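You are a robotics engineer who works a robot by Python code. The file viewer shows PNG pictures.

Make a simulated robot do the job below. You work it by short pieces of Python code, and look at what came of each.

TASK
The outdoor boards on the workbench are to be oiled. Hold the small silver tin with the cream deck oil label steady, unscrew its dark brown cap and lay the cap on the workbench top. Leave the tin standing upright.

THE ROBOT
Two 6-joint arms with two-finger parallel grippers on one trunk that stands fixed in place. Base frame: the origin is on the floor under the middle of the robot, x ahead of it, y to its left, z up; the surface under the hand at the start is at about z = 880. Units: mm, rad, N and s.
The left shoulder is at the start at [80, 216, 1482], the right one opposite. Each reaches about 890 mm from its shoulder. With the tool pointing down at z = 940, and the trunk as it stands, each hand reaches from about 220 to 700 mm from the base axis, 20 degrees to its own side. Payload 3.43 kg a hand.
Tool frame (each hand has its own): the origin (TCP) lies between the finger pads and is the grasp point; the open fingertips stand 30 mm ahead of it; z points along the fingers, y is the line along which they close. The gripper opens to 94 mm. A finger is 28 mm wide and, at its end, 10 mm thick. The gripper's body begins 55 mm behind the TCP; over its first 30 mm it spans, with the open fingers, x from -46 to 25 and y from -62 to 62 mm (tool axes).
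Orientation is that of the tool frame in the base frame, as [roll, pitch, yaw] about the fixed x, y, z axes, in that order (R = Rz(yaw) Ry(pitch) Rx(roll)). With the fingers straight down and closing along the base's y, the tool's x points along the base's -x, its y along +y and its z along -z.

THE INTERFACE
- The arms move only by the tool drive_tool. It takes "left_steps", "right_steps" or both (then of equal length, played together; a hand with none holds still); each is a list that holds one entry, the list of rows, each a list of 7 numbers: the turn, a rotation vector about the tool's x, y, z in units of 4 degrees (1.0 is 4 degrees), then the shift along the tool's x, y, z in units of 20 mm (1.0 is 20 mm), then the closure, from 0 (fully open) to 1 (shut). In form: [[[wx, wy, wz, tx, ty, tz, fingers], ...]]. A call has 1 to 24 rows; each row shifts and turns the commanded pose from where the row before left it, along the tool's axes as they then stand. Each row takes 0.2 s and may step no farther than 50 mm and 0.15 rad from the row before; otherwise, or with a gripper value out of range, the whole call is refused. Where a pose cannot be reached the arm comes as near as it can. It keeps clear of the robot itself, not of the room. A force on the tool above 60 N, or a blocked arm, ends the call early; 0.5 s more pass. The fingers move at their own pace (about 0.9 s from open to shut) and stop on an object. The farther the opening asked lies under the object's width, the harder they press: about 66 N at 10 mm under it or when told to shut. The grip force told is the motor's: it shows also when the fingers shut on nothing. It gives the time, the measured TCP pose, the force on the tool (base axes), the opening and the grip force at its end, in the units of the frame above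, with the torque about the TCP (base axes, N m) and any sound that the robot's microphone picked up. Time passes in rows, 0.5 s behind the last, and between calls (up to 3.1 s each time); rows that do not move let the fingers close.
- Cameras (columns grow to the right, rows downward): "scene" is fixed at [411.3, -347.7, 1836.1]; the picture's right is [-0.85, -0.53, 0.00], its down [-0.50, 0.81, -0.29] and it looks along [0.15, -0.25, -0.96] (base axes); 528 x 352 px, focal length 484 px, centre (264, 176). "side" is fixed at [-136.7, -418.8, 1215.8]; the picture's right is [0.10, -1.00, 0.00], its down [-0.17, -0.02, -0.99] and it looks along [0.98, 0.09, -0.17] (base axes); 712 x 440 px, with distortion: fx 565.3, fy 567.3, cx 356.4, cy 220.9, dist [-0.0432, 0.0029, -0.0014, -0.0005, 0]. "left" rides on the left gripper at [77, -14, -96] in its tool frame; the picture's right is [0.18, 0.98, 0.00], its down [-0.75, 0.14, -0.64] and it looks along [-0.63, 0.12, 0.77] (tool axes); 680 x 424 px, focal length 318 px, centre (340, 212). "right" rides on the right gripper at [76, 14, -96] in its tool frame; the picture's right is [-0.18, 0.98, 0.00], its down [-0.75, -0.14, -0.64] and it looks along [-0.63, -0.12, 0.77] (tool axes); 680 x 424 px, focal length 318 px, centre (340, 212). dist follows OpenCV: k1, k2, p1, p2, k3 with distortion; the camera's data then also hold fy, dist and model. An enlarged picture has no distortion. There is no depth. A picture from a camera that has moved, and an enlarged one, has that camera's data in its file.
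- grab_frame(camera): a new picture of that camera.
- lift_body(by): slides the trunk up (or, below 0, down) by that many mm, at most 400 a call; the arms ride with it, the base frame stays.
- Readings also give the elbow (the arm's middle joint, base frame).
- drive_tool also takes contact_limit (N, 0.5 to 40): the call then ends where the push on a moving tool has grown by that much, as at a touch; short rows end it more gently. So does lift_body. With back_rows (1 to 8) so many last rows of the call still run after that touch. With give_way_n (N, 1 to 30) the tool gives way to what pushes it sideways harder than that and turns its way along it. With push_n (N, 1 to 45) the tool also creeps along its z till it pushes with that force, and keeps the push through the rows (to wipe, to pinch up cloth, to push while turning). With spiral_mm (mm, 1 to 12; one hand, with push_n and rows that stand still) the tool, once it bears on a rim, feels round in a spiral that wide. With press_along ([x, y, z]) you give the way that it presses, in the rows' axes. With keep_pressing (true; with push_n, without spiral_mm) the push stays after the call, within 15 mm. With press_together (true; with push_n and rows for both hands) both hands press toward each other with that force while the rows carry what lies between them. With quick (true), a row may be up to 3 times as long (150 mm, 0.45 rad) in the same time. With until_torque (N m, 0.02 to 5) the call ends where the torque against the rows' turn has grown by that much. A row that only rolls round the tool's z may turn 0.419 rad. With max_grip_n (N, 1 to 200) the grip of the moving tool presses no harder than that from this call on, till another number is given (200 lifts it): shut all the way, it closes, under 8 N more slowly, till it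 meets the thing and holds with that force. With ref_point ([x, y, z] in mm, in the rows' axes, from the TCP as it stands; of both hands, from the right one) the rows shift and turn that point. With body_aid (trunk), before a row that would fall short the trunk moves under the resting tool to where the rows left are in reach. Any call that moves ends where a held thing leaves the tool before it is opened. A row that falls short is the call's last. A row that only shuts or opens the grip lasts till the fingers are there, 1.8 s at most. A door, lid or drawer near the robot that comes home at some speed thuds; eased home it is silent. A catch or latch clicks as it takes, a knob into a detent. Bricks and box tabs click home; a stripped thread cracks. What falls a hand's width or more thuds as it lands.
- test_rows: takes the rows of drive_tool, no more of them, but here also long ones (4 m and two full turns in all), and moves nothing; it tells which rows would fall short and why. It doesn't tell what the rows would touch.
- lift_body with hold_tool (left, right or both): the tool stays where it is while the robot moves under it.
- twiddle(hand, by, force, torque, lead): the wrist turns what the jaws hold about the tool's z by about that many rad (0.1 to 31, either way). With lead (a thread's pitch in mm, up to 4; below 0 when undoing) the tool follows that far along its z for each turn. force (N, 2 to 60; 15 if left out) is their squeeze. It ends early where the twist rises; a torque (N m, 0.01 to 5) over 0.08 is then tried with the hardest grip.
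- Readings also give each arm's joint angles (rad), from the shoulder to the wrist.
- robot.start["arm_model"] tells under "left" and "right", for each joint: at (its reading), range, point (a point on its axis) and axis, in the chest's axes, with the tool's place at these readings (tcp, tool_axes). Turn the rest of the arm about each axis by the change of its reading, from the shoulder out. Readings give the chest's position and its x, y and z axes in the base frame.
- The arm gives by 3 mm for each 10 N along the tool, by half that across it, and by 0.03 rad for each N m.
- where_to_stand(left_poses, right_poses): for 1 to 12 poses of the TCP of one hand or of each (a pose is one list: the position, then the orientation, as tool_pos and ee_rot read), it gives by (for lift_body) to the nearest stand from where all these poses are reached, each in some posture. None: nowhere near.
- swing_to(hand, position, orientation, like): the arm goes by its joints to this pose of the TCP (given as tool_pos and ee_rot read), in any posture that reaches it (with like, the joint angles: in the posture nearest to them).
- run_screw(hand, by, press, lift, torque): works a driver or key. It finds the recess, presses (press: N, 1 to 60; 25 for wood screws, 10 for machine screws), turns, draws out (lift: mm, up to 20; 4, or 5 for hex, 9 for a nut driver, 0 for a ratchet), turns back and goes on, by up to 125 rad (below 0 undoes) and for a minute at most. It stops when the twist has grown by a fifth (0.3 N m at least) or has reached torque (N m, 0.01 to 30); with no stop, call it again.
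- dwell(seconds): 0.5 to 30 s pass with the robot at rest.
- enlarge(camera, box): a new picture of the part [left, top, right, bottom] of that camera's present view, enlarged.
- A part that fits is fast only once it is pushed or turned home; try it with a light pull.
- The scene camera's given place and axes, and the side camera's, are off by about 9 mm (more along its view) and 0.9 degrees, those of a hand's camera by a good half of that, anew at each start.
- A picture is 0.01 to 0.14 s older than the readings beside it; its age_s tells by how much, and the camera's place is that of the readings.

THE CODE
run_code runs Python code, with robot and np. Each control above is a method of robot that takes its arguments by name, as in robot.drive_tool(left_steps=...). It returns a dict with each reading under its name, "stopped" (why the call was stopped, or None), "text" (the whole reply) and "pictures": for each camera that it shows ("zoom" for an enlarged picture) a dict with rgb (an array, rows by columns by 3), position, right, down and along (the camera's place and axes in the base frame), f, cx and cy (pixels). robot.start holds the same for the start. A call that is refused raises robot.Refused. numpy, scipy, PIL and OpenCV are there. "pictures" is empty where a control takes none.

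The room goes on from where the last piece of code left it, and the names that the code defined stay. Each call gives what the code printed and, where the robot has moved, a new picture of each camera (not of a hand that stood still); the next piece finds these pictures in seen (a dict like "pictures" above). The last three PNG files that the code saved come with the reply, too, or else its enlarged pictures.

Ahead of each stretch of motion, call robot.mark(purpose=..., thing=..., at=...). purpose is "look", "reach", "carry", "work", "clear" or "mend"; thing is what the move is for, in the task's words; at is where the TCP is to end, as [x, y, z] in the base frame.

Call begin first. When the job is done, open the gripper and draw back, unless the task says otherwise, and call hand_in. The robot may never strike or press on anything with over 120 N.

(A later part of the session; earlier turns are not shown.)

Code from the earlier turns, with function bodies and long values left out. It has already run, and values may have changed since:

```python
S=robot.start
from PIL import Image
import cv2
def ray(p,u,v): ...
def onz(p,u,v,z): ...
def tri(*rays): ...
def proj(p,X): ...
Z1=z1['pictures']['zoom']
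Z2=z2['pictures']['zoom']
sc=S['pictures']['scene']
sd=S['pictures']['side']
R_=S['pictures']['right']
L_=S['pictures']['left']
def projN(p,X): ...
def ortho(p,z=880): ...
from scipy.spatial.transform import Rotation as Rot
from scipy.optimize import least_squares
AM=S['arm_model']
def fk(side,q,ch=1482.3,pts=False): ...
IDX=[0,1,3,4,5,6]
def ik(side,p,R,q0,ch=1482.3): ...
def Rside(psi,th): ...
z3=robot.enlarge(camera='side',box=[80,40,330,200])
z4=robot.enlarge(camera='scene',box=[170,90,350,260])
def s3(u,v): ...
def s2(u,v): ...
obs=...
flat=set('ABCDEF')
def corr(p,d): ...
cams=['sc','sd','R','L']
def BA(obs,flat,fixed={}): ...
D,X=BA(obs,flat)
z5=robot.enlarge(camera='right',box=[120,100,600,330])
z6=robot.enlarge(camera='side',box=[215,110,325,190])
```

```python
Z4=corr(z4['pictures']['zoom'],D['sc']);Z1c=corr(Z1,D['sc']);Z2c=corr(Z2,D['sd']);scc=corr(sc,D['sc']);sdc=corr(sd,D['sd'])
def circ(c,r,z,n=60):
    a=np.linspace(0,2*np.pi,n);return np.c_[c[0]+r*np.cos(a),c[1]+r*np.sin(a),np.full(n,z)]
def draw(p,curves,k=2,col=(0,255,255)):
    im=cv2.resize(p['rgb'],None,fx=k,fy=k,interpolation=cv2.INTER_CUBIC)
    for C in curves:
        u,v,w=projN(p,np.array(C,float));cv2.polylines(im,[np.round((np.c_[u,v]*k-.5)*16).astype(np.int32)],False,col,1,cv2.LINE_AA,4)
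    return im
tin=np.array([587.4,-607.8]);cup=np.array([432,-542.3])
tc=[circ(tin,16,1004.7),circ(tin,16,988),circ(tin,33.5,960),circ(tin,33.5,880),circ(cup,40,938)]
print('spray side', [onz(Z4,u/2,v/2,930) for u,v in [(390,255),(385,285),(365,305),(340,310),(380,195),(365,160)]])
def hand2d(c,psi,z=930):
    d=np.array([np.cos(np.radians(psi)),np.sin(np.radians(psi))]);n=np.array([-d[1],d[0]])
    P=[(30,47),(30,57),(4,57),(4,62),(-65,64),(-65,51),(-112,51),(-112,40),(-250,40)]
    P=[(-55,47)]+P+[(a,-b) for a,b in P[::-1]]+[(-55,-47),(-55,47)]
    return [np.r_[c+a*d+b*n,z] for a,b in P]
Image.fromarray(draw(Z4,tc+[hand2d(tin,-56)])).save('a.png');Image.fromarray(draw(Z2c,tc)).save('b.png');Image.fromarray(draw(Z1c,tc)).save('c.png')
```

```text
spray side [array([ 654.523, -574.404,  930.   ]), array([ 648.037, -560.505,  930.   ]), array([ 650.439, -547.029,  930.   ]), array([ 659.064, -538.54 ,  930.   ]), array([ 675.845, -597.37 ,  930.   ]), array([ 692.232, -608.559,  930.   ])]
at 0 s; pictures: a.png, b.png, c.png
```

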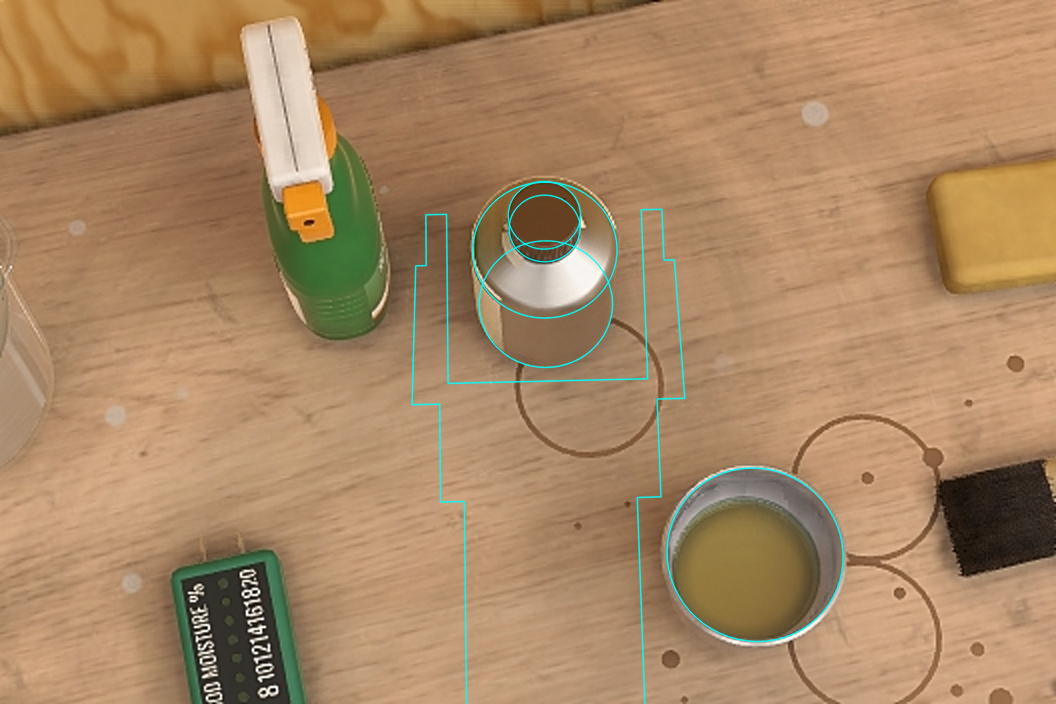

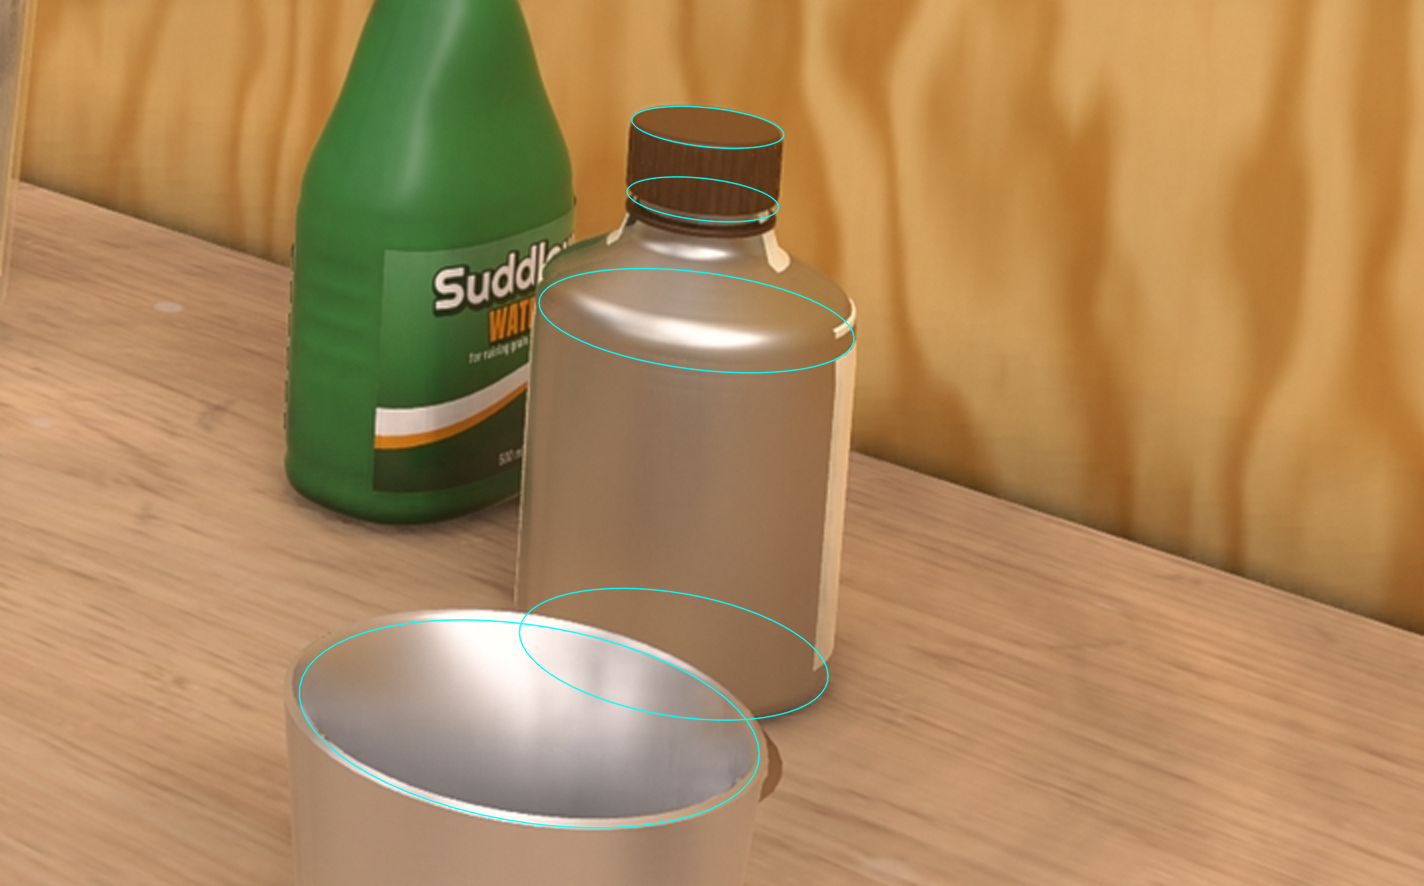

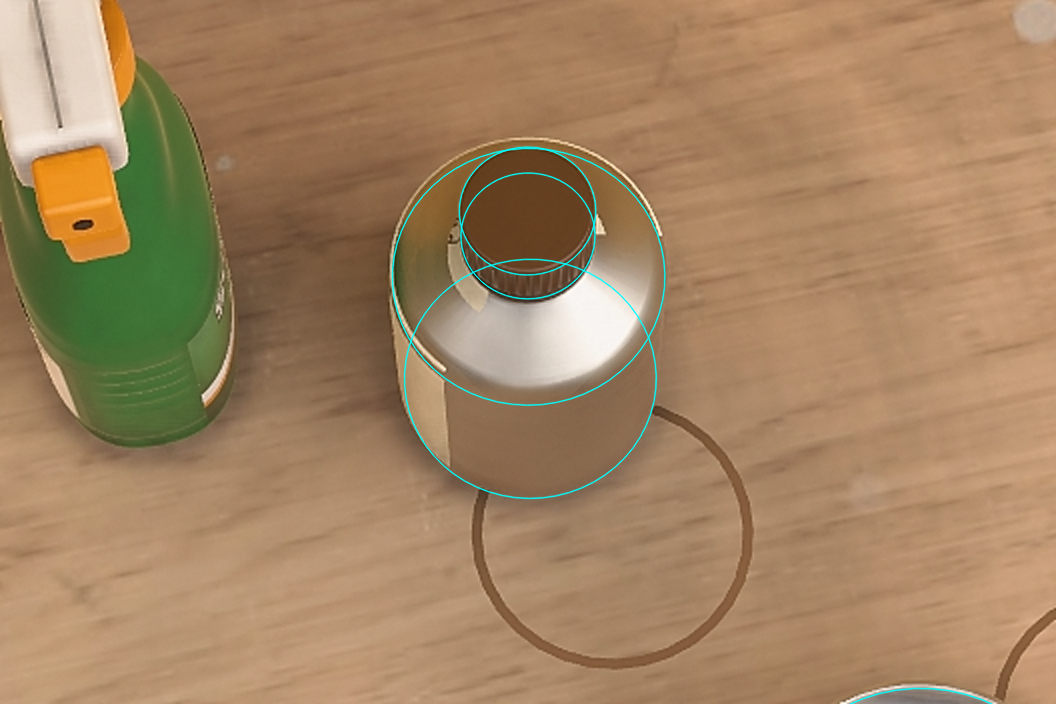

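```python
from scipy.spatial.transform import Slerp
from scipy.special import comb
def pose(r,s): return np.array(r[s+'_tool_pos'],float),Rot.from_euler('xyz',r[s+'_ee_rot']).as_matrix()
def rows_from(p0,R0,poses,g):
    out=[];g=np.broadcast_to(g,len(poses))
    for (p,R),gi in zip(poses,g):
        out.append([*map(float,Rot.from_matrix(R0.T@R).as_rotvec()/np.radians(4)),*map(float,R0.T@(p-p0)/20),float(gi)]);p0,R0=p,R
    return [out]
def ease(n,a=.25):
    t=(np.arange(n)+.5)/n;v=np.minimum(1,np.minimum(t,1-t)/a);return np.clip(np.cumsum(v)/v.sum(),0,1)
def bez(P,s):
    P=np.array(P,float);n=len(P)-1;return sum(comb(n,i)*s**i*(1-s)**(n-i)*P[i] for i in range(n+1))
def path(P,R0,R1,n,a=.25):
    sl=Slerp([0,1],Rot.from_matrix([R0,R1]));return [(bez(P,s),sl(s).as_matrix()) for s in ease(n,a)]
def track(side,poses,q,ch,show=True):
    Q=[]
    for p,R in poses:
        q,e=ik(side,p,R,q,ch);P=fk(side,q,ch,True)[2];Q.append(q)
        if show:print(np.round(p),np.round(q[IDX],2),round(e,1),'elb',np.round(P[3]),'wr',np.round(P[5]))
    return Q
CH=1335.3;PSI=-66
Rg=Rside(PSI,15);dh=np.array([np.cos(np.radians(PSI)),np.sin(np.radians(PSI)),0]);UP=np.array([0,0,1.])
pg=np.r_[tin,927]+3*dh;ppre=pg-95*dh+45*UP
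p0,R0=pose(S,'right');p0=p0-147*UP
P1=path([p0,[560,-330,1030],ppre-70*dh+35*UP,ppre],R0,Rg,22)
Q=track('right',P1,S['right_joint angles'],CH)
print('grasp/hold');hold=np.array([452,-316.])
track('right',[(pg,Rg),(np.r_[hold,975]+3*dh,Rg),(np.r_[hold,975]+3*dh,Rside(-45,15))],Q[-1],CH)
def Rdown(yaw): return Rot.from_euler('xyz',[np.pi,0,yaw]).as_matrix()
az=np.arctan2(hold[1]-215.7,hold[0]-79.5);Rl=Rdown(np.pi+az-2.85)
print('left');track('left',[(np.r_[hold,1105],Rl),(np.r_[hold,1069],Rl)],[-1,.9,0,1,0,-1.9,-2.8],CH)
spot=np.array([584,-260.5]);az2=np.arctan2(spot[1]-215.7,spot[0]-79.5)
Rc=Rot.from_rotvec(np.radians(15)*np.array([np.sin(az2),-np.cos(az2),0])).as_matrix()@Rdown(np.pi+az2+2.85)
track('left',[(np.r_[spot,882.5]-32*Rc[:,2],Rc)],[-1,.9,0,1,0,-1.9,2.8],CH)
eu=lambda R:list(Rot.from_matrix(R).as_euler('xyz'))
print(robot.where_to_stand(left_poses=[[*tin,927,*eu(Rside(-75,5))]])['text'])
print(robot.where_to_stand(left_poses=[[*hold,1105,*eu(Rl)],[*hold,1069,*eu(Rl)],[*(np.r_[spot,882.5]-32*Rc[:,2]),*eu(Rc)]],right_poses=[[*pg,*eu(Rg)],[*hold,975,*eu(Rg)]])['text'])
rw=rows_from(p0,R0,P1,0);print(np.linalg.norm(np.array(rw[0])[:,:3],axis=1).max()*np.radians(4))
print(robot.test_rows(right_steps=rw)['text'])
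```

```text
[ 679. -216. 1015.] [-0.    0.85  1.15 -0.01 -2.   -0.01] 0.0 elb [ 376. -215. 1123.] wr [ 680. -215. 1220.]
[ 674. -222. 1016.] [ 0.    0.84  1.16 -0.03 -2.01 -0.05] 4.3 elb [ 374. -216. 1120.] wr [ 678. -216. 1219.]
[ 664. -232. 1017.] [ 0.    0.83  1.17 -0.07 -2.01 -0.12] 13.1 elb [ 371. -217. 1116.] wr [ 675. -218. 1214.]
[ 651. -245. 1018.] [ 0.01  0.8   1.2  -0.14 -2.01 -0.22] 23.7 elb [ 366. -218. 1109.] wr [ 669. -221. 1209.]
[ 636. -263. 1019.] [ 0.01  0.76  1.26 -0.23 -2.01 -0.35] 34.1 elb [ 356. -219. 1097.] wr [ 658. -223. 1201.]
[ 619. -284. 1020.] [ 0.02  0.7   1.35 -0.36 -2.01 -0.53] 41.3 elb [ 340. -220. 1080.] wr [ 640. -225. 1192.]
[ 604. -305. 1020.] [ 0.02  0.64  1.43 -0.48 -2.01 -0.7 ] 42.2 elb [ 325. -221. 1066.] wr [ 622. -227. 1185.]
[ 590. -327. 1019.] [ 0.03  0.59  1.49 -0.59 -2.01 -0.88] 37.5 elb [ 312. -222. 1055.] wr [ 607. -231. 1178.]
[ 578. -348. 1017.] [ 0.04  0.56  1.54 -0.69 -2.01 -1.05] 27.9 elb [ 302. -225. 1046.] wr [ 595. -237. 1173.]
[ 568. -368. 1015.] [ 0.06  0.53  1.57 -0.76 -2.01 -1.2 ] 14.5 elb [ 294. -228. 1040.] wr [ 586. -244. 1169.]
[ 559. -388. 1012.] [ 0.07  0.51  1.6  -0.83 -2.   -1.34] 0.0 elb [ 287. -231. 1035.] wr [ 579. -252. 1164.]
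[ 553. -408. 1009.] [ 0.09  0.45  1.63 -0.88 -1.91 -1.46] 0.0 elb [ 271. -233. 1025.] wr [ 565. -259. 1149.]
[ 547. -427. 1005.] [ 0.11  0.4   1.66 -0.93 -1.81 -1.57] 0.0 elb [ 255. -235. 1016.] wr [ 551. -267. 1133.]
[ 544. -445. 1001.] [ 0.13  0.35  1.68 -0.96 -1.7  -1.67] 0.0 elb [ 239. -237. 1008.] wr [ 537. -276. 1116.]
[ 542. -462.  996.] [ 0.16  0.31  1.69 -0.99 -1.57 -1.76] 0.0 elb [ 222. -238. 1000.] wr [ 523. -286. 1099.]
[ 541. -479.  991.] [ 0.19  0.26  1.7  -1.01 -1.44 -1.84] 0.0 elb [ 207. -240.  994.] wr [ 509. -297. 1081.]
[ 542. -494.  986.] [ 0.22  0.22  1.7  -1.03 -1.31 -1.92] 0.0 elb [ 193. -241.  989.] wr [ 496. -310. 1064.]
[ 544. -505.  981.] [ 0.25  0.19  1.69 -1.04 -1.19 -1.98] 0.0 elb [ 182. -242.  986.] wr [ 486. -321. 1049.]
[ 546. -514.  977.] [ 0.28  0.18  1.68 -1.04 -1.1  -2.03] 0.0 elb [ 176. -243.  984.] wr [ 478. -330. 1039.]
[ 548. -519.  974.] [ 0.3   0.16  1.67 -1.05 -1.03 -2.06] 0.0 elb [ 171. -244.  983.] wr [ 473. -337. 1031.]
[ 550. -523.  973.] [ 0.31  0.16  1.67 -1.05 -0.99 -2.08] 0.0 elb [ 169. -244.  983.] wr [ 470. -341. 1027.]
[ 550. -524.  972.] [ 0.32  0.16  1.66 -1.05 -0.97 -2.09] 0.0 elb [ 168. -244.  982.] wr [ 469. -343. 1025.]
grasp/hold
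[ 589. -611.  927.] [ 0.46  0.35  1.25 -1.14 -0.74 -1.92] 0.0 elb [ 223. -287. 1008.] wr [ 508. -430.  980.]
[ 453. -319.  975.] [-0.26 -0.13  2.   -1.27 -1.5  -1.9 ] 0.0 elb [  69. -218.  970.] wr [ 373. -138. 1028.]
[ 453. -319.  975.] [-0.16 -0.32  2.16 -1.1  -1.07 -2.05] 0.0 elb [   1. -228.  979.] wr [ 313. -179. 1028.]
left
[ 452. -316. 1105.] [-0.96  1.13  0.86  0.   -1.99 -2.85] 0.0 elb [ 277.  -66. 1215.] wr [ 452. -316. 1310.]
[ 452. -316. 1069.] [-0.96  1.09  0.83  0.   -1.92 -2.85] 0.0 elb [ 274.  -61. 1199.] wr [ 452. -316. 1274.]
[ 578. -255.  913.] [-0.76  0.94  0.62  0.   -1.3   2.85] 0.0 elb [ 309.   -1. 1152.] wr [ 539. -218. 1111.]
by: None
by: None
0.1359167143289226
right hand would fall short: row 2, 3, 4, 5, 6, 7, 8, 9, 10, 11 (row 2: joint 5 at its end (1 is at the shoulder); short by 5.0 mm and 0.017 rad; another posture of the arm reaches the last pose; with body_aid the robot looks for a place from which the rows are in reach)
at 0 s; pictures: scene, side
```

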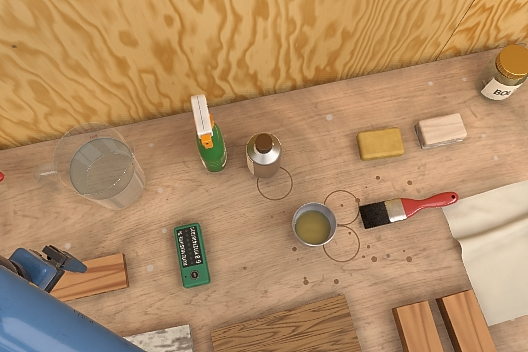

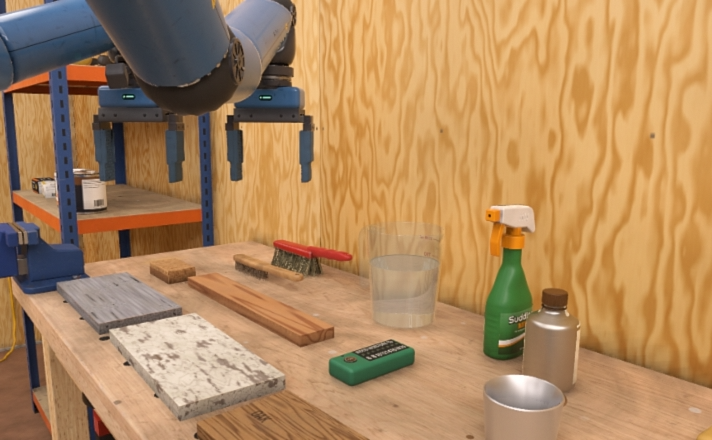

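```python
def ws(side,p,R): return robot.where_to_stand(**{side+'_poses':[[*map(float,p),*map(float,eu(R))]]})['text']
print('Lpre',ws('left',[*hold,1105],Rl));print('Lg',ws('left',[*hold,1069],Rl))
print('Lg mid',ws('left',[*hold,1069],Rdown(np.pi+az)))
print('Lspot',ws('left',np.r_[spot,882.5]-32*Rc[:,2],Rc))
print('Rg',ws('right',pg,Rg));print('Rpre',ws('right',ppre,Rg));print('Rhold',ws('right',[*hold,975],Rg))
# same postures, shifted up by the planned trunk travel
u=147*UP
print('shifted')
print('Lpre',ws('left',np.r_[hold,1105]+u,Rl));print('Lg',ws('left',np.r_[hold,1069]+u,Rl))
print('Lspot',ws('left',np.r_[spot,882.5]-32*Rc[:,2]+u,Rc))
print('Rg',ws('right',pg+u,Rg));print('Rpre',ws('right',ppre+u,Rg));print('Rhold',ws('right',np.r_[hold,975]+u,Rg))
```

```text
Lpre by: None
Lg by: None
Lg mid by: None
Lspot by: None
Rg by: -300.0
Rpre by: -100.0
Rhold by: 0.0
shifted
Lpre by: None
Lg by: None
Lspot by: None
Rg by: -100.0
Rpre by: 0.0
Rhold by: 0.0
at 0 s; pictures: scene, side
```

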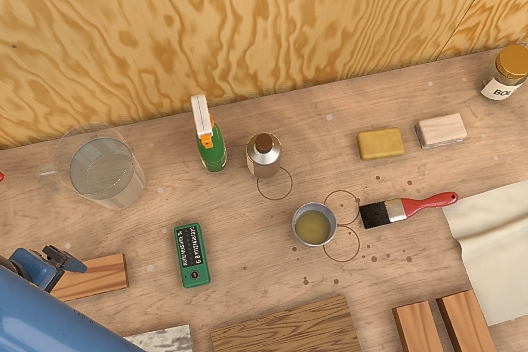

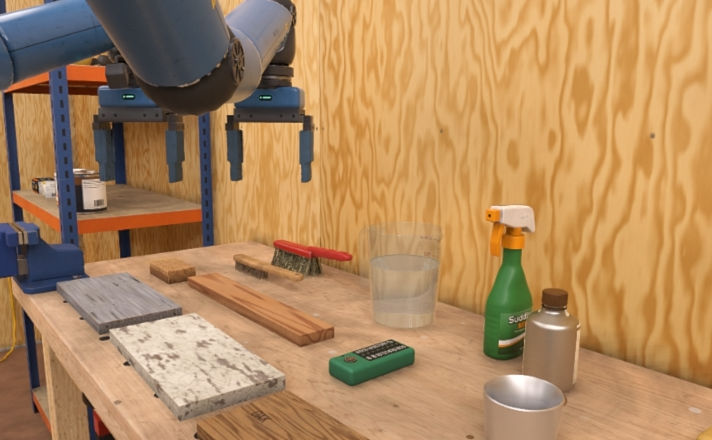

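```python
def jpath(side,q0,q1,p0,R0,p1,R1,n,ch,a=.25):
    q0=np.array(q0,float);T0,F0=fk(side,q0,ch);T1,F1=fk(side,q1,ch)
    e0=Rot.from_matrix(R0@F0.T).as_rotvec();e1=Rot.from_matrix(R1@F1.T).as_rotvec();out=[]
    for s in ease(n,a):
        T,F=fk(side,q0+(q1-q0)*s,ch)
        out.append((T+(1-s)*(p0-T0)+s*(p1-T1),(Rot.from_rotvec((1-s)*e0+s*e1)*Rot.from_matrix(F)).as_matrix()))
    return out
qpre,_=ik('right',ppre,Rg,Q[-1],CH)
P1=jpath('right',S['right_joint angles'],qpre,p0,R0,ppre,Rg,20,CH)
track('right',P1,S['right_joint angles'],CH)
ph=np.r_[hold,975]+3*dh
rw=rows_from(p0,R0,P1[1::2]+[(pg-40*dh+15*UP,Rg),(pg,Rg),(pg+45*UP-40*dh,Rg),(ph,Rg)],0)
print(robot.test_rows(right_steps=rw)['text'])
pl0,Rl0=pose(S,'left');pl0=pl0-u
qL,_=ik('left',np.r_[hold,1105],Rl,[-1,.9,0,1,0,-1.9,-2.8],CH)
PL=jpath('left',S['left_joint angles'],qL,pl0,Rl0,np.r_[hold,1105],Rl,6,CH)
RR_=P1[3::4]+[(ph,Rg)]
LL_=[(pl0,Rl0)]*len(RR_)+PL+[(np.r_[hold,1069],Rdown(np.pi+az+a)) for a in np.linspace(-2.85,2.85,7)]
RR_+=[(ph,Rg)]*(len(LL_)-len(RR_))
LL_+=[(np.r_[hold,1095],LL_[-1][1]),(np.r_[spot,1000]-32*Rc[:,2],Rc),(np.r_[spot,882.5]-32*Rc[:,2],Rc)]
RR_+=[(ph,Rg),(ppre,Rg),(pg,Rg)]
print(len(LL_),robot.test_rows(right_steps=rows_from(p0,R0,RR_,0.3),left_steps=rows_from(pl0,Rl0,LL_,.5))['text'])
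```

```text
[ 682. -217. 1013.] [ 0.    0.85  1.15 -0.01 -1.99 -0.01] 0.0 elb [ 375. -216. 1122.] wr [ 680. -216. 1218.]
[ 682. -225. 1008.] [ 0.01  0.83  1.16 -0.03 -1.97 -0.05] 0.0 elb [ 372. -218. 1118.] wr [ 678. -220. 1213.]
[ 683. -238. 1000.] [ 0.02  0.81  1.17 -0.06 -1.93 -0.12] 0.0 elb [ 367. -221. 1111.] wr [ 673. -226. 1205.]
[ 684. -257.  990.] [ 0.03  0.78  1.2  -0.11 -1.88 -0.22] 0.0 elb [ 360. -225. 1102.] wr [ 666. -235. 1193.]
[ 683. -281.  978.] [ 0.05  0.74  1.23 -0.17 -1.82 -0.35] 0.0 elb [ 350. -229. 1091.] wr [ 657. -245. 1178.]
[ 680. -308.  967.] [ 0.07  0.69  1.26 -0.24 -1.76 -0.49] 0.0 elb [ 338. -234. 1078.] wr [ 645. -257. 1163.]
[ 675. -335.  958.] [ 0.09  0.64  1.3  -0.31 -1.69 -0.62] 0.0 elb [ 325. -239. 1067.] wr [ 633. -268. 1147.]
[ 669. -361.  951.] [ 0.11  0.6   1.33 -0.38 -1.62 -0.76] 0.0 elb [ 312. -242. 1056.] wr [ 620. -278. 1133.]
[ 661. -386.  947.] [ 0.14  0.55  1.37 -0.45 -1.55 -0.9 ] 0.0 elb [ 299. -245. 1045.] wr [ 607. -288. 1118.]
[ 651. -410.  944.] [ 0.16  0.5   1.4  -0.52 -1.48 -1.04] 0.0 elb [ 284. -248. 1035.] wr [ 593. -297. 1105.]
[ 640. -432.  943.] [ 0.18  0.46  1.44 -0.59 -1.42 -1.18] 0.0 elb [ 270. -250. 1026.] wr [ 578. -305. 1092.]
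[ 628. -452.  944.] [ 0.2   0.41  1.47 -0.66 -1.35 -1.32] 0.0 elb [ 255. -251. 1017.] wr [ 562. -313. 1080.]
[ 615. -470.  947.] [ 0.22  0.36  1.51 -0.73 -1.28 -1.46] 0.0 elb [ 240. -251. 1009.] wr [ 546. -320. 1068.]
[ 601. -486.  951.] [ 0.24  0.32  1.54 -0.81 -1.21 -1.6 ] 0.0 elb [ 224. -251. 1002.] wr [ 530. -326. 1057.]
[ 587. -500.  956.] [ 0.26  0.27  1.58 -0.88 -1.14 -1.74] 0.0 elb [ 208. -250.  996.] wr [ 513. -332. 1047.]
[ 573. -510.  961.] [ 0.28  0.23  1.61 -0.94 -1.08 -1.86] 0.0 elb [ 194. -249.  990.] wr [ 497. -337. 1039.]
[ 563. -517.  966.] [ 0.3   0.2   1.63 -0.99 -1.03 -1.96] 0.0 elb [ 183. -247.  987.] wr [ 485. -340. 1033.]
[ 556. -521.  969.] [ 0.31  0.18  1.65 -1.02 -1.   -2.03] 0.0 elb [ 175. -246.  984.] wr [ 476. -341. 1028.]
[ 551. -523.  971.] [ 0.31  0.16  1.66 -1.04 -0.98 -2.07] 0.0 elb [ 170. -245.  983.] wr [ 471. -343. 1026.]
[ 550. -524.  972.] [ 0.32  0.16  1.66 -1.05 -0.97 -2.09] 0.0 elb [ 168. -244.  982.] wr [ 469. -343. 1025.]
every row is in reach
22 left hand would fall short: row 12, 13, 14, 15, 16, 17, 18, 19, 20, 21, 22 (row 12: the arm would meet the robot's body; short by 14.0 mm and 0.14 rad; the last pose is in reach with the trunk moved by -400.0 mm; with body_aid the robot looks for a place from which the rows are in reach)
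right hand would fall short: row 21, 22 (row 21: the arm would meet the other arm; short by 37.0 mm and 0.0 rad; another posture of the arm reaches the last pose; with body_aid the robot looks for a place from which the rows are in reach)
at 0 s; pictures: scene, side
```

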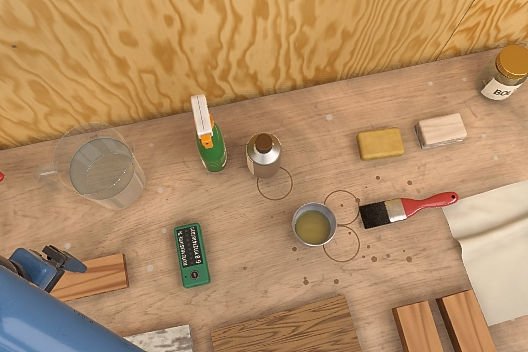

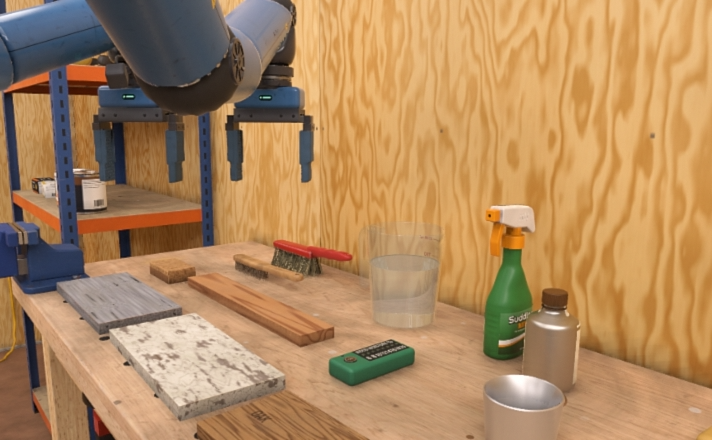

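```python
def trial(azh,dL,psi,dz=0,zt=975):
    h=np.array([79.5,215.7])+dL*np.array([np.cos(azh),np.sin(azh)]);Rh=Rside(psi,15)
    d=np.array([np.cos(np.radians(psi)),np.sin(np.radians(psi)),0]);ph=np.r_[h,zt]+3*d
    Rl=Rdown(np.pi+azh-2.85);zg=zt+94+dz
    qL,e=ik('left',np.r_[h,zg+32],Rl,[-1,.9,0,1,0,-1.9,-2.8],CH)
    PL=jpath('left',S['left_joint angles'],qL,pl0,Rl0,np.r_[h,zg+32],Rl,5,CH)
    RR_=P1[4::5]+[(ph,Rh)]
    LL_=[(pl0,Rl0)]*len(RR_)+[(p+ (zg+32-p[2])*UP*(i>1),R) for i,(p,R) in enumerate(PL)]+[(np.r_[h,zg],Rdown(np.pi+azh+a)) for a in np.linspace(-2.85,2.85,7)]
    RR_+=[(ph,Rh)]*(len(LL_)-len(RR_))
    LL_+=[(np.r_[h,zg+28],LL_[-1][1])]*2+[(np.r_[spot,1000]-32*Rc[:,2],Rc),(np.r_[spot,882.5]-32*Rc[:,2],Rc)]
    RR_+=[(ph,Rh),(ppre,Rg),(pg,Rg),(pg,Rg)]
    print(azh,dL,psi,h,qL,len(LL_),robot.test_rows(right_steps=rows_from(p0,R0,RR_,0.28),left_steps=rows_from(pl0,Rl0,LL_,.55))['text'],'\n')
trial(-.85,650,-60);trial(-.75,650,-45);trial(-.75,650,-20)
```

```text
-0.85 650 -60 [ 508.489 -272.632] [-0.85   1.131  0.     0.847  0.    -1.979 -2.85 ] 21 left hand would fall short: row 8, 9, 20 (row 8: joint 5 at its end (1 is at the shoulder); short by 13.0 mm and 0.14 rad; the last pose is in reach with the trunk moved by -400.0 mm; with body_aid the robot looks for a place from which the rows are in reach)
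right hand would fall short: row 19, 20 (row 19: the arm would meet the other arm; short by 87.0 mm and 0.035 rad; another posture of the arm reaches the last pose; with body_aid the robot looks for a place from which the rows are in reach) 

-0.75 650 -45 [ 555.098 -227.365] [-0.75   1.131  0.     0.847  0.    -1.979 -2.85 ] 21 left hand would fall short: row 8, 9 (row 8: joint 5 at its end (1 is at the shoulder); short by 11.0 mm and 0.14 rad; the last pose is in reach with the trunk moved by -400.0 mm; with body_aid the robot looks for a place from which the rows are in reach) 

-0.75 650 -20 [ 555.098 -227.365] [-0.75   1.131  0.     0.847  0.    -1.979 -2.85 ] 21 left hand would fall short: row 8, 9 (row 8: joint 5 at its end (1 is at the shoulder); short by 11.0 mm and 0.14 rad; the last pose is in reach with the trunk moved by -400.0 mm; with body_aid the robot looks for a place from which the rows are in reach)
at 0 s; pictures: scene, side
```

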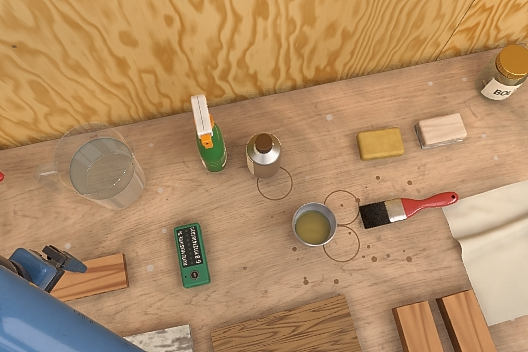

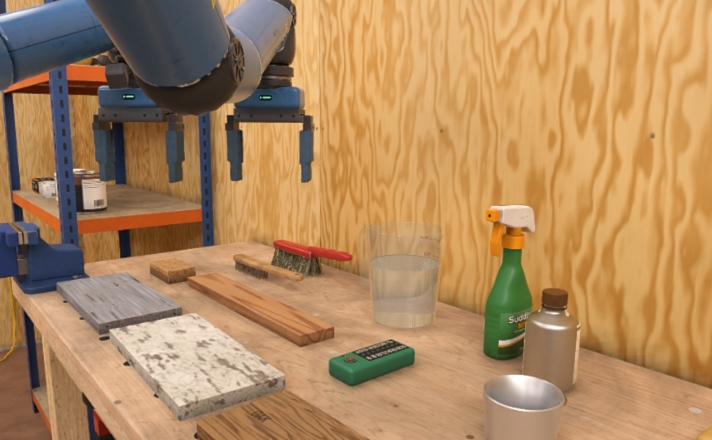

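```python
def box(x,y,z,st=8):
    g=[np.linspace(a,b,max(2,int(abs(b-a)/st)+1)) for a,b in(x,y,z)];return np.stack(np.meshgrid(*g),-1).reshape(-1,3)
def handpts(w=94,side='right'):
    h=w/2;s=1 if side=='right' else -1
    P=[box((-14,14),(k*h,k*(h+10)),(4,30)) for k in(1,-1)]+[box((-14,14),(k*(h-2.5),k*(h+16)),(-66,4)) for k in(1,-1)]
    P+=[box((-46,25),(-51,51),(-112,-55)),box((-42,42),(-42,42),(-240,-112),14),box((62,106),(s*-2,s*34),(-130,-86))]
    return np.vstack(P)
def dcyl(X,c,r,zt,c2=None):
    c=np.array(c,float)
    if c2 is not None:
        e=np.array(c2)-c;t=np.clip((X[:,:2]-c)@e/(e@e),0,1);c=c+t[:,None]*e
    a=np.linalg.norm(X[:,:2]-c,axis=1)-r;b=X[:,2]-zt
    return np.where((a<0)&(b<0),np.maximum(a,b),np.hypot(np.maximum(a,0),np.maximum(b,0))).min()
print([onz(scc,*s3(u,v),903) for u,v in[(521,680),(594,668),(632,845),(555,858)]])
def clear(p,R,w=94,side='right'):
    X=handpts(w,side)@R.T+p
    return {k:round(float(v)) for k,v in dict(spray=min(dcyl(X,(671,-557),24,1000,(700,-588)),dcyl(X,(648,-530),14,1105,(697,-580))),cup=dcyl(X,(432.5,-541),42,939),tin=dcyl(X,tin,34,1005),meter=dcyl(X,(572,-347),32,905,(630,-405)),jug=dcyl(X,(828,-425),68,1050),z=X[:,2].min()-878).items()}
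PJ=jpath('right',S['right_joint angles'],qpre,p0,R0,ppre,Rg,22,CH)
ss=ease(22)
P1=[(p+np.sin(np.pi*s**1.25)*np.array([-22,8,48]),R) for (p,R),s in zip(PJ,ss)]
Q=track('right',P1,S['right_joint angles'],CH)
for p,R in P1[::2]+[(ppre,Rg),((ppre+pg)/2,Rg),(pg,Rg)]:print(np.round(p),clear(p,R))
rw=rows_from(p0,R0,P1,0);print(np.linalg.norm(np.array(rw[0])[:,:3],axis=1).max()*np.radians(4))
print(robot.test_rows(right_steps=rw)['text'])
```

```text
[array([ 661.548, -396.142,  903.   ]), array([ 626.006, -428.328,  903.   ]), array([ 540.894, -348.378,  903.   ]), array([ 577.143, -315.608,  903.   ])]
[ 682. -216. 1014.] [ 0.    0.85  1.15 -0.   -1.99 -0.01] 0.0 elb [ 376. -216. 1122.] wr [ 680. -216. 1219.]
[ 682. -223. 1011.] [ 0.01  0.84  1.16 -0.02 -1.98 -0.04] 0.0 elb [ 373. -217. 1119.] wr [ 678. -219. 1216.]
[ 681. -233. 1006.] [ 0.01  0.81  1.18 -0.05 -1.96 -0.1 ] 0.0 elb [ 369. -219. 1113.] wr [ 673. -223. 1211.]
[ 680. -248. 1001.] [ 0.02  0.79  1.22 -0.09 -1.93 -0.18] 0.0 elb [ 362. -222. 1105.] wr [ 666. -230. 1205.]
[ 678. -267.  996.] [ 0.04  0.75  1.27 -0.15 -1.9  -0.29] 0.0 elb [ 353. -226. 1095.] wr [ 656. -238. 1198.]
[ 673. -290.  992.] [ 0.06  0.7   1.33 -0.21 -1.86 -0.42] 0.0 elb [ 342. -230. 1083.] wr [ 643. -247. 1190.]
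[ 666. -314.  990.] [ 0.07  0.66  1.38 -0.28 -1.82 -0.56] 0.0 elb [ 330. -234. 1071.] wr [ 629. -256. 1183.]
[ 659. -337.  989.] [ 0.09  0.62  1.44 -0.34 -1.78 -0.7 ] 0.0 elb [ 318. -238. 1060.] wr [ 615. -265. 1176.]
[ 650. -359.  989.] [ 0.11  0.57  1.5  -0.41 -1.74 -0.84] 0.0 elb [ 305. -241. 1050.] wr [ 600. -273. 1169.]
[ 640. -381.  990.] [ 0.13  0.53  1.55 -0.47 -1.69 -0.98] 0.0 elb [ 292. -243. 1040.] wr [ 586. -281. 1160.]
[ 630. -402.  991.] [ 0.15  0.48  1.59 -0.53 -1.63 -1.12] 0.0 elb [ 278. -245. 1031.] wr [ 571. -289. 1151.]
[ 619. -422.  991.] [ 0.17  0.44  1.63 -0.58 -1.57 -1.26] 0.0 elb [ 264. -247. 1022.] wr [ 557. -297. 1141.]
[ 608. -441.  991.] [ 0.19  0.4   1.66 -0.64 -1.5  -1.39] 0.0 elb [ 250. -248. 1014.] wr [ 543. -304. 1129.]
[ 598. -458.  991.] [ 0.21  0.35  1.68 -0.7  -1.42 -1.52] 0.0 elb [ 236. -249. 1007.] wr [ 530. -311. 1116.]
[ 588. -474.  989.] [ 0.23  0.31  1.69 -0.75 -1.34 -1.64] 0.0 elb [ 222. -249. 1001.] wr [ 518. -318. 1101.]
[ 578. -489.  986.] [ 0.25  0.27  1.7  -0.81 -1.26 -1.76] 0.0 elb [ 208. -248.  995.] wr [ 506. -324. 1085.]
[ 569. -501.  983.] [ 0.27  0.23  1.7  -0.88 -1.17 -1.87] 0.0 elb [ 195. -247.  991.] wr [ 494. -330. 1067.]
[ 562. -511.  979.] [ 0.29  0.2   1.69 -0.93 -1.1  -1.95] 0.0 elb [ 185. -247.  987.] wr [ 485. -335. 1052.]
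[ 557. -517.  976.] [ 0.3   0.18  1.68 -0.98 -1.04 -2.01] 0.0 elb [ 177. -246.  985.] wr [ 478. -339. 1040.]
[ 553. -521.  974.] [ 0.31  0.17  1.67 -1.02 -1.   -2.05] 0.0 elb [ 172. -245.  983.] wr [ 473. -341. 1032.]
[ 551. -523.  972.] [ 0.31  0.16  1.67 -1.04 -0.98 -2.08] 0.0 elb [ 169. -245.  983.] wr [ 470. -342. 1027.]
[ 550. -524.  972.] [ 0.32  0.16  1.66 -1.05 -0.97 -2.09] 0.0 elb [ 168. -244.  982.] wr [ 469. -343. 1025.]
[ 682. -216. 1014.] {'spray': 237, 'cup': 318, 'tin': 304, 'meter': 118, 'jug': 121, 'z': 106}
[ 681. -233. 1006.] {'spray': 220, 'cup': 306, 'tin': 288, 'meter': 107, 'jug': 110, 'z': 95}
[ 678. -267.  996.] {'spray': 186, 'cup': 284, 'tin': 256, 'meter': 89, 'jug': 91, 'z': 79}
[ 666. -314.  990.] {'spray': 141, 'cup': 236, 'tin': 214, 'meter': 73, 'jug': 69, 'z': 64}
[ 650. -359.  989.] {'spray': 98, 'cup': 198, 'tin': 172, 'meter': 31, 'jug': 65, 'z': 57}
[ 630. -402.  991.] {'spray': 61, 'cup': 164, 'tin': 136, 'meter': 26, 'jug': 76, 'z': 53}
[ 608. -441.  991.] {'spray': 32, 'cup': 117, 'tin': 105, 'meter': 35, 'jug': 96, 'z': 53}
[ 588. -474.  989.] {'spray': 12, 'cup': 73, 'tin': 73, 'meter': 64, 'jug': 116, 'z': 56}
[ 569. -501.  983.] {'spray': 7, 'cup': 46, 'tin': 48, 'meter': 71, 'jug': 138, 'z': 62}
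[ 557. -517.  976.] {'spray': 13, 'cup': 29, 'tin': 42, 'meter': 56, 'jug': 154, 'z': 66}
[ 551. -523.  972.] {'spray': 18, 'cup': 25, 'tin': 42, 'meter': 52, 'jug': 163, 'z': 64}
[ 550. -524.  972.] {'spray': 19, 'cup': 25, 'tin': 42, 'meter': 52, 'jug': 164, 'z': 64}
[ 569. -567.  950.] {'spray': 10, 'cup': 18, 'tin': 14, 'meter': 45, 'jug': 163, 'z': 41}
[ 589. -611.  927.] {'spray': 10, 'cup': 22, 'tin': 10, 'meter': 45, 'jug': 163, 'z': 19}
0.16924518534620336
every row is in reach
at 0 s; pictures: scene, side
```

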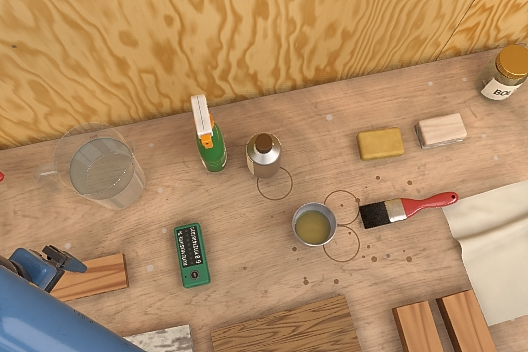

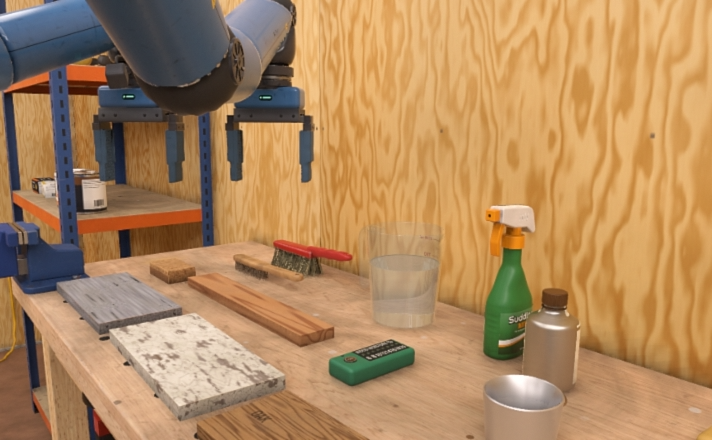

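```python
ppre=pg-115*dh+52*UP+np.array([-5,-2,0])
qpre,_=ik('right',ppre,Rg,Q[-1],CH)
PJ=jpath('right',S['right_joint angles'],qpre,p0,R0,ppre,Rg,24,CH,.18)
ss=ease(24,.18)
P1=[(p+np.sin(np.pi*s**1.25)*np.array([0,0,48])+np.sin(np.pi*s**1.8)*np.array([-38,22,0]),R) for (p,R),s in zip(PJ,ss)]
for p,R in P1:print(np.round(p),clear(p,R))
rw=rows_from(p0,R0,P1,0);print(np.linalg.norm(np.array(rw[0])[:,:3],axis=1).max()*np.radians(4))
print(robot.test_rows(right_steps=rw)['text'])
```

```text
[ 682. -217. 1014.] {'spray': 237, 'cup': 318, 'tin': 304, 'meter': 118, 'jug': 121, 'z': 105}
[ 682. -223. 1010.] {'spray': 230, 'cup': 313, 'tin': 298, 'meter': 114, 'jug': 116, 'z': 101}
[ 682. -234. 1006.] {'spray': 219, 'cup': 306, 'tin': 287, 'meter': 107, 'jug': 110, 'z': 94}
[ 681. -249. 1000.] {'spray': 204, 'cup': 296, 'tin': 273, 'meter': 98, 'jug': 102, 'z': 86}
[ 678. -267.  995.] {'spray': 186, 'cup': 284, 'tin': 256, 'meter': 89, 'jug': 91, 'z': 77}
[ 673. -285.  992.] {'spray': 169, 'cup': 263, 'tin': 240, 'meter': 82, 'jug': 80, 'z': 70}
[ 667. -303.  990.] {'spray': 152, 'cup': 244, 'tin': 224, 'meter': 77, 'jug': 74, 'z': 65}
[ 659. -320.  989.] {'spray': 135, 'cup': 226, 'tin': 207, 'meter': 60, 'jug': 71, 'z': 61}
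[ 649. -337.  989.] {'spray': 119, 'cup': 211, 'tin': 191, 'meter': 40, 'jug': 71, 'z': 58}
[ 639. -353.  989.] {'spray': 104, 'cup': 197, 'tin': 176, 'meter': 30, 'jug': 75, 'z': 56}
[ 627. -368.  990.] {'spray': 91, 'cup': 183, 'tin': 161, 'meter': 27, 'jug': 82, 'z': 54}
[ 615. -383.  991.] {'spray': 79, 'cup': 171, 'tin': 148, 'meter': 26, 'jug': 90, 'z': 53}
[ 603. -397.  992.] {'spray': 69, 'cup': 148, 'tin': 136, 'meter': 26, 'jug': 100, 'z': 53}
[ 590. -410.  992.] {'spray': 62, 'cup': 123, 'tin': 125, 'meter': 30, 'jug': 110, 'z': 54}
[ 578. -424.  992.] {'spray': 56, 'cup': 100, 'tin': 115, 'meter': 47, 'jug': 120, 'z': 55}
[ 568. -436.  992.] {'spray': 51, 'cup': 78, 'tin': 105, 'meter': 66, 'jug': 130, 'z': 57}
[ 558. -449.  991.] {'spray': 48, 'cup': 60, 'tin': 96, 'meter': 70, 'jug': 140, 'z': 59}
[ 550. -462.  989.] {'spray': 46, 'cup': 47, 'tin': 88, 'meter': 75, 'jug': 149, 'z': 62}
[ 545. -474.  987.] {'spray': 43, 'cup': 38, 'tin': 79, 'meter': 76, 'jug': 156, 'z': 66}
[ 540. -486.  984.] {'spray': 40, 'cup': 28, 'tin': 71, 'meter': 70, 'jug': 162, 'z': 70}
[ 538. -496.  982.] {'spray': 37, 'cup': 24, 'tin': 64, 'meter': 62, 'jug': 167, 'z': 72}
[ 537. -502.  980.] {'spray': 36, 'cup': 24, 'tin': 60, 'meter': 58, 'jug': 170, 'z': 71}
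[ 537. -506.  979.] {'spray': 35, 'cup': 26, 'tin': 57, 'meter': 57, 'jug': 171, 'z': 71}
[ 537. -507.  979.] {'spray': 35, 'cup': 26, 'tin': 56, 'meter': 56, 'jug': 171, 'z': 71}
0.14357353775790674
every row is in reach
at 0 s; pictures: scene, side
```

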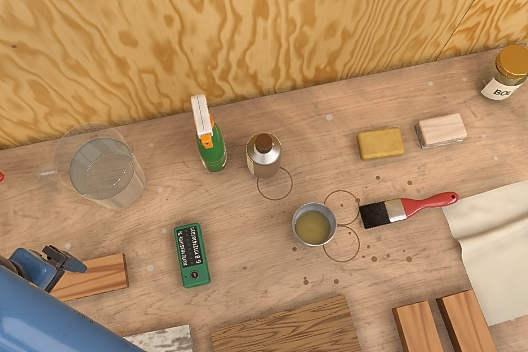

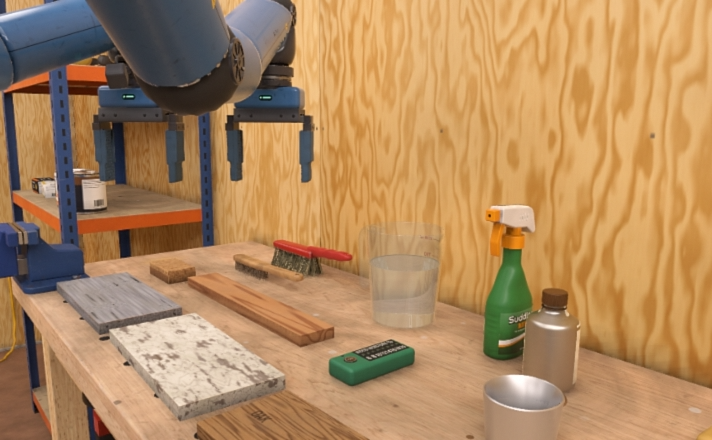

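```python
robot.mark(purpose='reach',thing='small silver deck oil tin',at=[float(v) for v in pg])
r=robot.lift_body(by=-147);print(r['text'])
if r['stopped'] is None:
    p,R=pose(r,'right')
    rw=rows_from(p,R,P1,0);t=robot.test_rows(right_steps=rw)['text'];print(t)
    if t.startswith('every'):
        r=robot.drive_tool(right_steps=rw);print(r['text'])
        p,R=pose(r,'right');print(p-ppre,Rot.from_matrix(R@Rg.T).as_rotvec())
```

```text
t: 2.3
left_tool_pos: [650.0, -31.1, 1016.3]
left_ee_rot: [3.141, -0.001, -3.139]
left_wrist_force: [-0.3, 0.1, 1.0]
left_moment: [-0.03, 0.0, -0.01]
left_width: 94.0
left_grasp_force: 0.1
left_joint angles: [-0.407, 0.916, 0.0, 1.014, 0.0, -1.932, 0.408]
left_elbow: [364.4, 91.8, 1142.8]
right_tool_pos: [681.4, -216.8, 1015.5]
right_ee_rot: [3.14, 0.001, -3.141]
right_wrist_force: [0.8, 0.1, -0.2]
right_moment: [-0.01, -0.02, -0.01]
right_width: 94.1
right_grasp_force: 0.1
right_joint angles: [0.0, 0.852, 0.0, 1.141, 0.0, -1.993, 0.0]
right_elbow: [377.5, -215.1, 1125.7]
trunk travel left (down, up): [-666.0, 174.0]
chest position: [0.6, 0.9, 1335.2]
chest axes: [[1.0, 0.0, -0.0001], [0.0, 1.0, 0.0], [0.0001, 0.0, 1.0]]
every row is in reach
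t: 7.4
left_tool_pos: [649.1, -31.3, 1014.7]
left_ee_rot: [3.141, -0.001, -3.139]
left_wrist_force: [-0.3, 0.4, -0.3]
left_moment: [0.0, 0.04, -0.02]
left_width: 94.0
left_grasp_force: 0.1
left_joint angles: [-0.407, 0.916, 0.0, 1.014, 0.0, -1.93, 0.408]
left_elbow: [364.4, 91.8, 1142.8]
right_tool_pos: [537.7, -506.3, 978.7]
right_ee_rot: [3.123, -1.308, -1.136]
right_wrist_force: [0.2, 0.2, -0.8]
right_moment: [-0.01, 0.02, -0.01]
right_width: 94.1
right_grasp_force: 0.0
right_joint angles: [0.284, 0.115, 0.0, 1.742, -1.047, -1.018, -2.11]
right_elbow: [155.0, -239.6, 978.4]
right joints allow a turn about the tool's z of: [5.061, -0.873]
trunk travel left (down, up): [-666.0, 174.0]
chest position: [0.9, 0.7, 1335.2]
chest axes: [[1.0, 0.0, -0.0003], [0.0, 1.0, 0.0001], [0.0003, -0.0001, 1.0]]
[ 0.855  1.183 -0.3  ] [-0.001  0.005 -0.002]
at 7 s; pictures: scene, right, left, side
```

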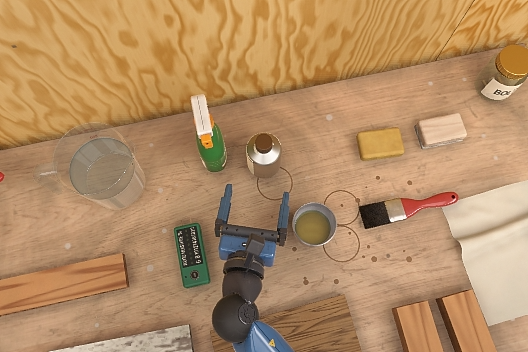

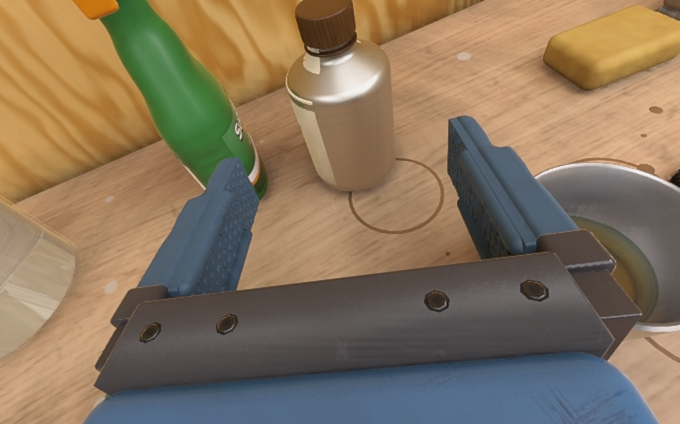

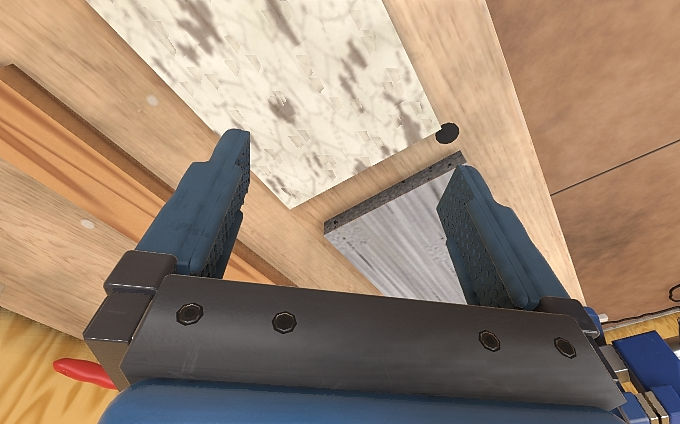

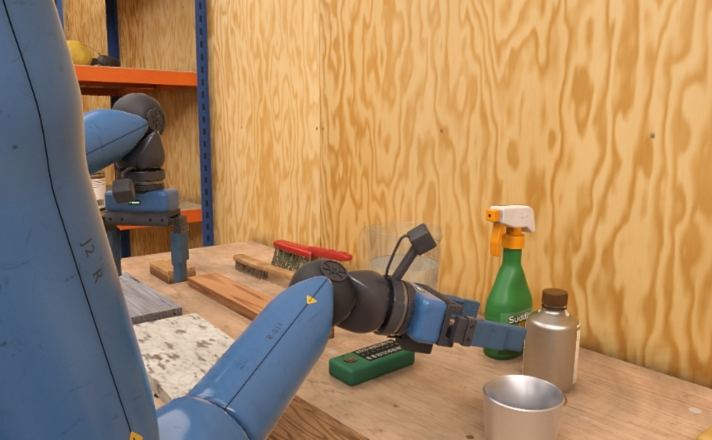

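```python
R1=seen['right'];R1c=corr(R1,D['R'])
def tincurves(c,dz=0): return [circ(c,16,1004.7+dz),circ(c,16,989+dz),circ(c,34,964+dz),circ(c,34,881+dz)]
def fing(p,R,w):
    out=[]
    for k in(1,-1):
        out.append(np.array([(14,k*w/2,-43),(14,k*w/2,30),(-14,k*w/2,30),(-14,k*w/2,-43)])@R.T+p)
        out.append(np.array([(14,k*w/2,30),(14,k*(w/2+10),30),(14,k*(w/2+10),4)])@R.T+p)
    return out
p,R=pose(r,'right')
Image.fromarray(draw(R1c,tincurves(tin)+fing(p,R,94)+fing(pg,Rg,94)+[circ((432.5,-541),42,939),circ((671,-557),24,885)])).save('a.png')
za=corr(robot.enlarge(camera='scene',box=[170,110,350,280])['pictures']['zoom'],D['sc'])
zb=corr(robot.enlarge(camera='side',box=[370,210,610,410])['pictures']['zoom'],D['sd'])
Image.fromarray(draw(za,tincurves(tin)+fing(p,R,94))).save('b.png');Image.fromarray(draw(zb,tincurves(tin)+fing(p,R,94))).save('c.png')
```

```text
at 7 s; pictures: a.png, b.png, c.png
```

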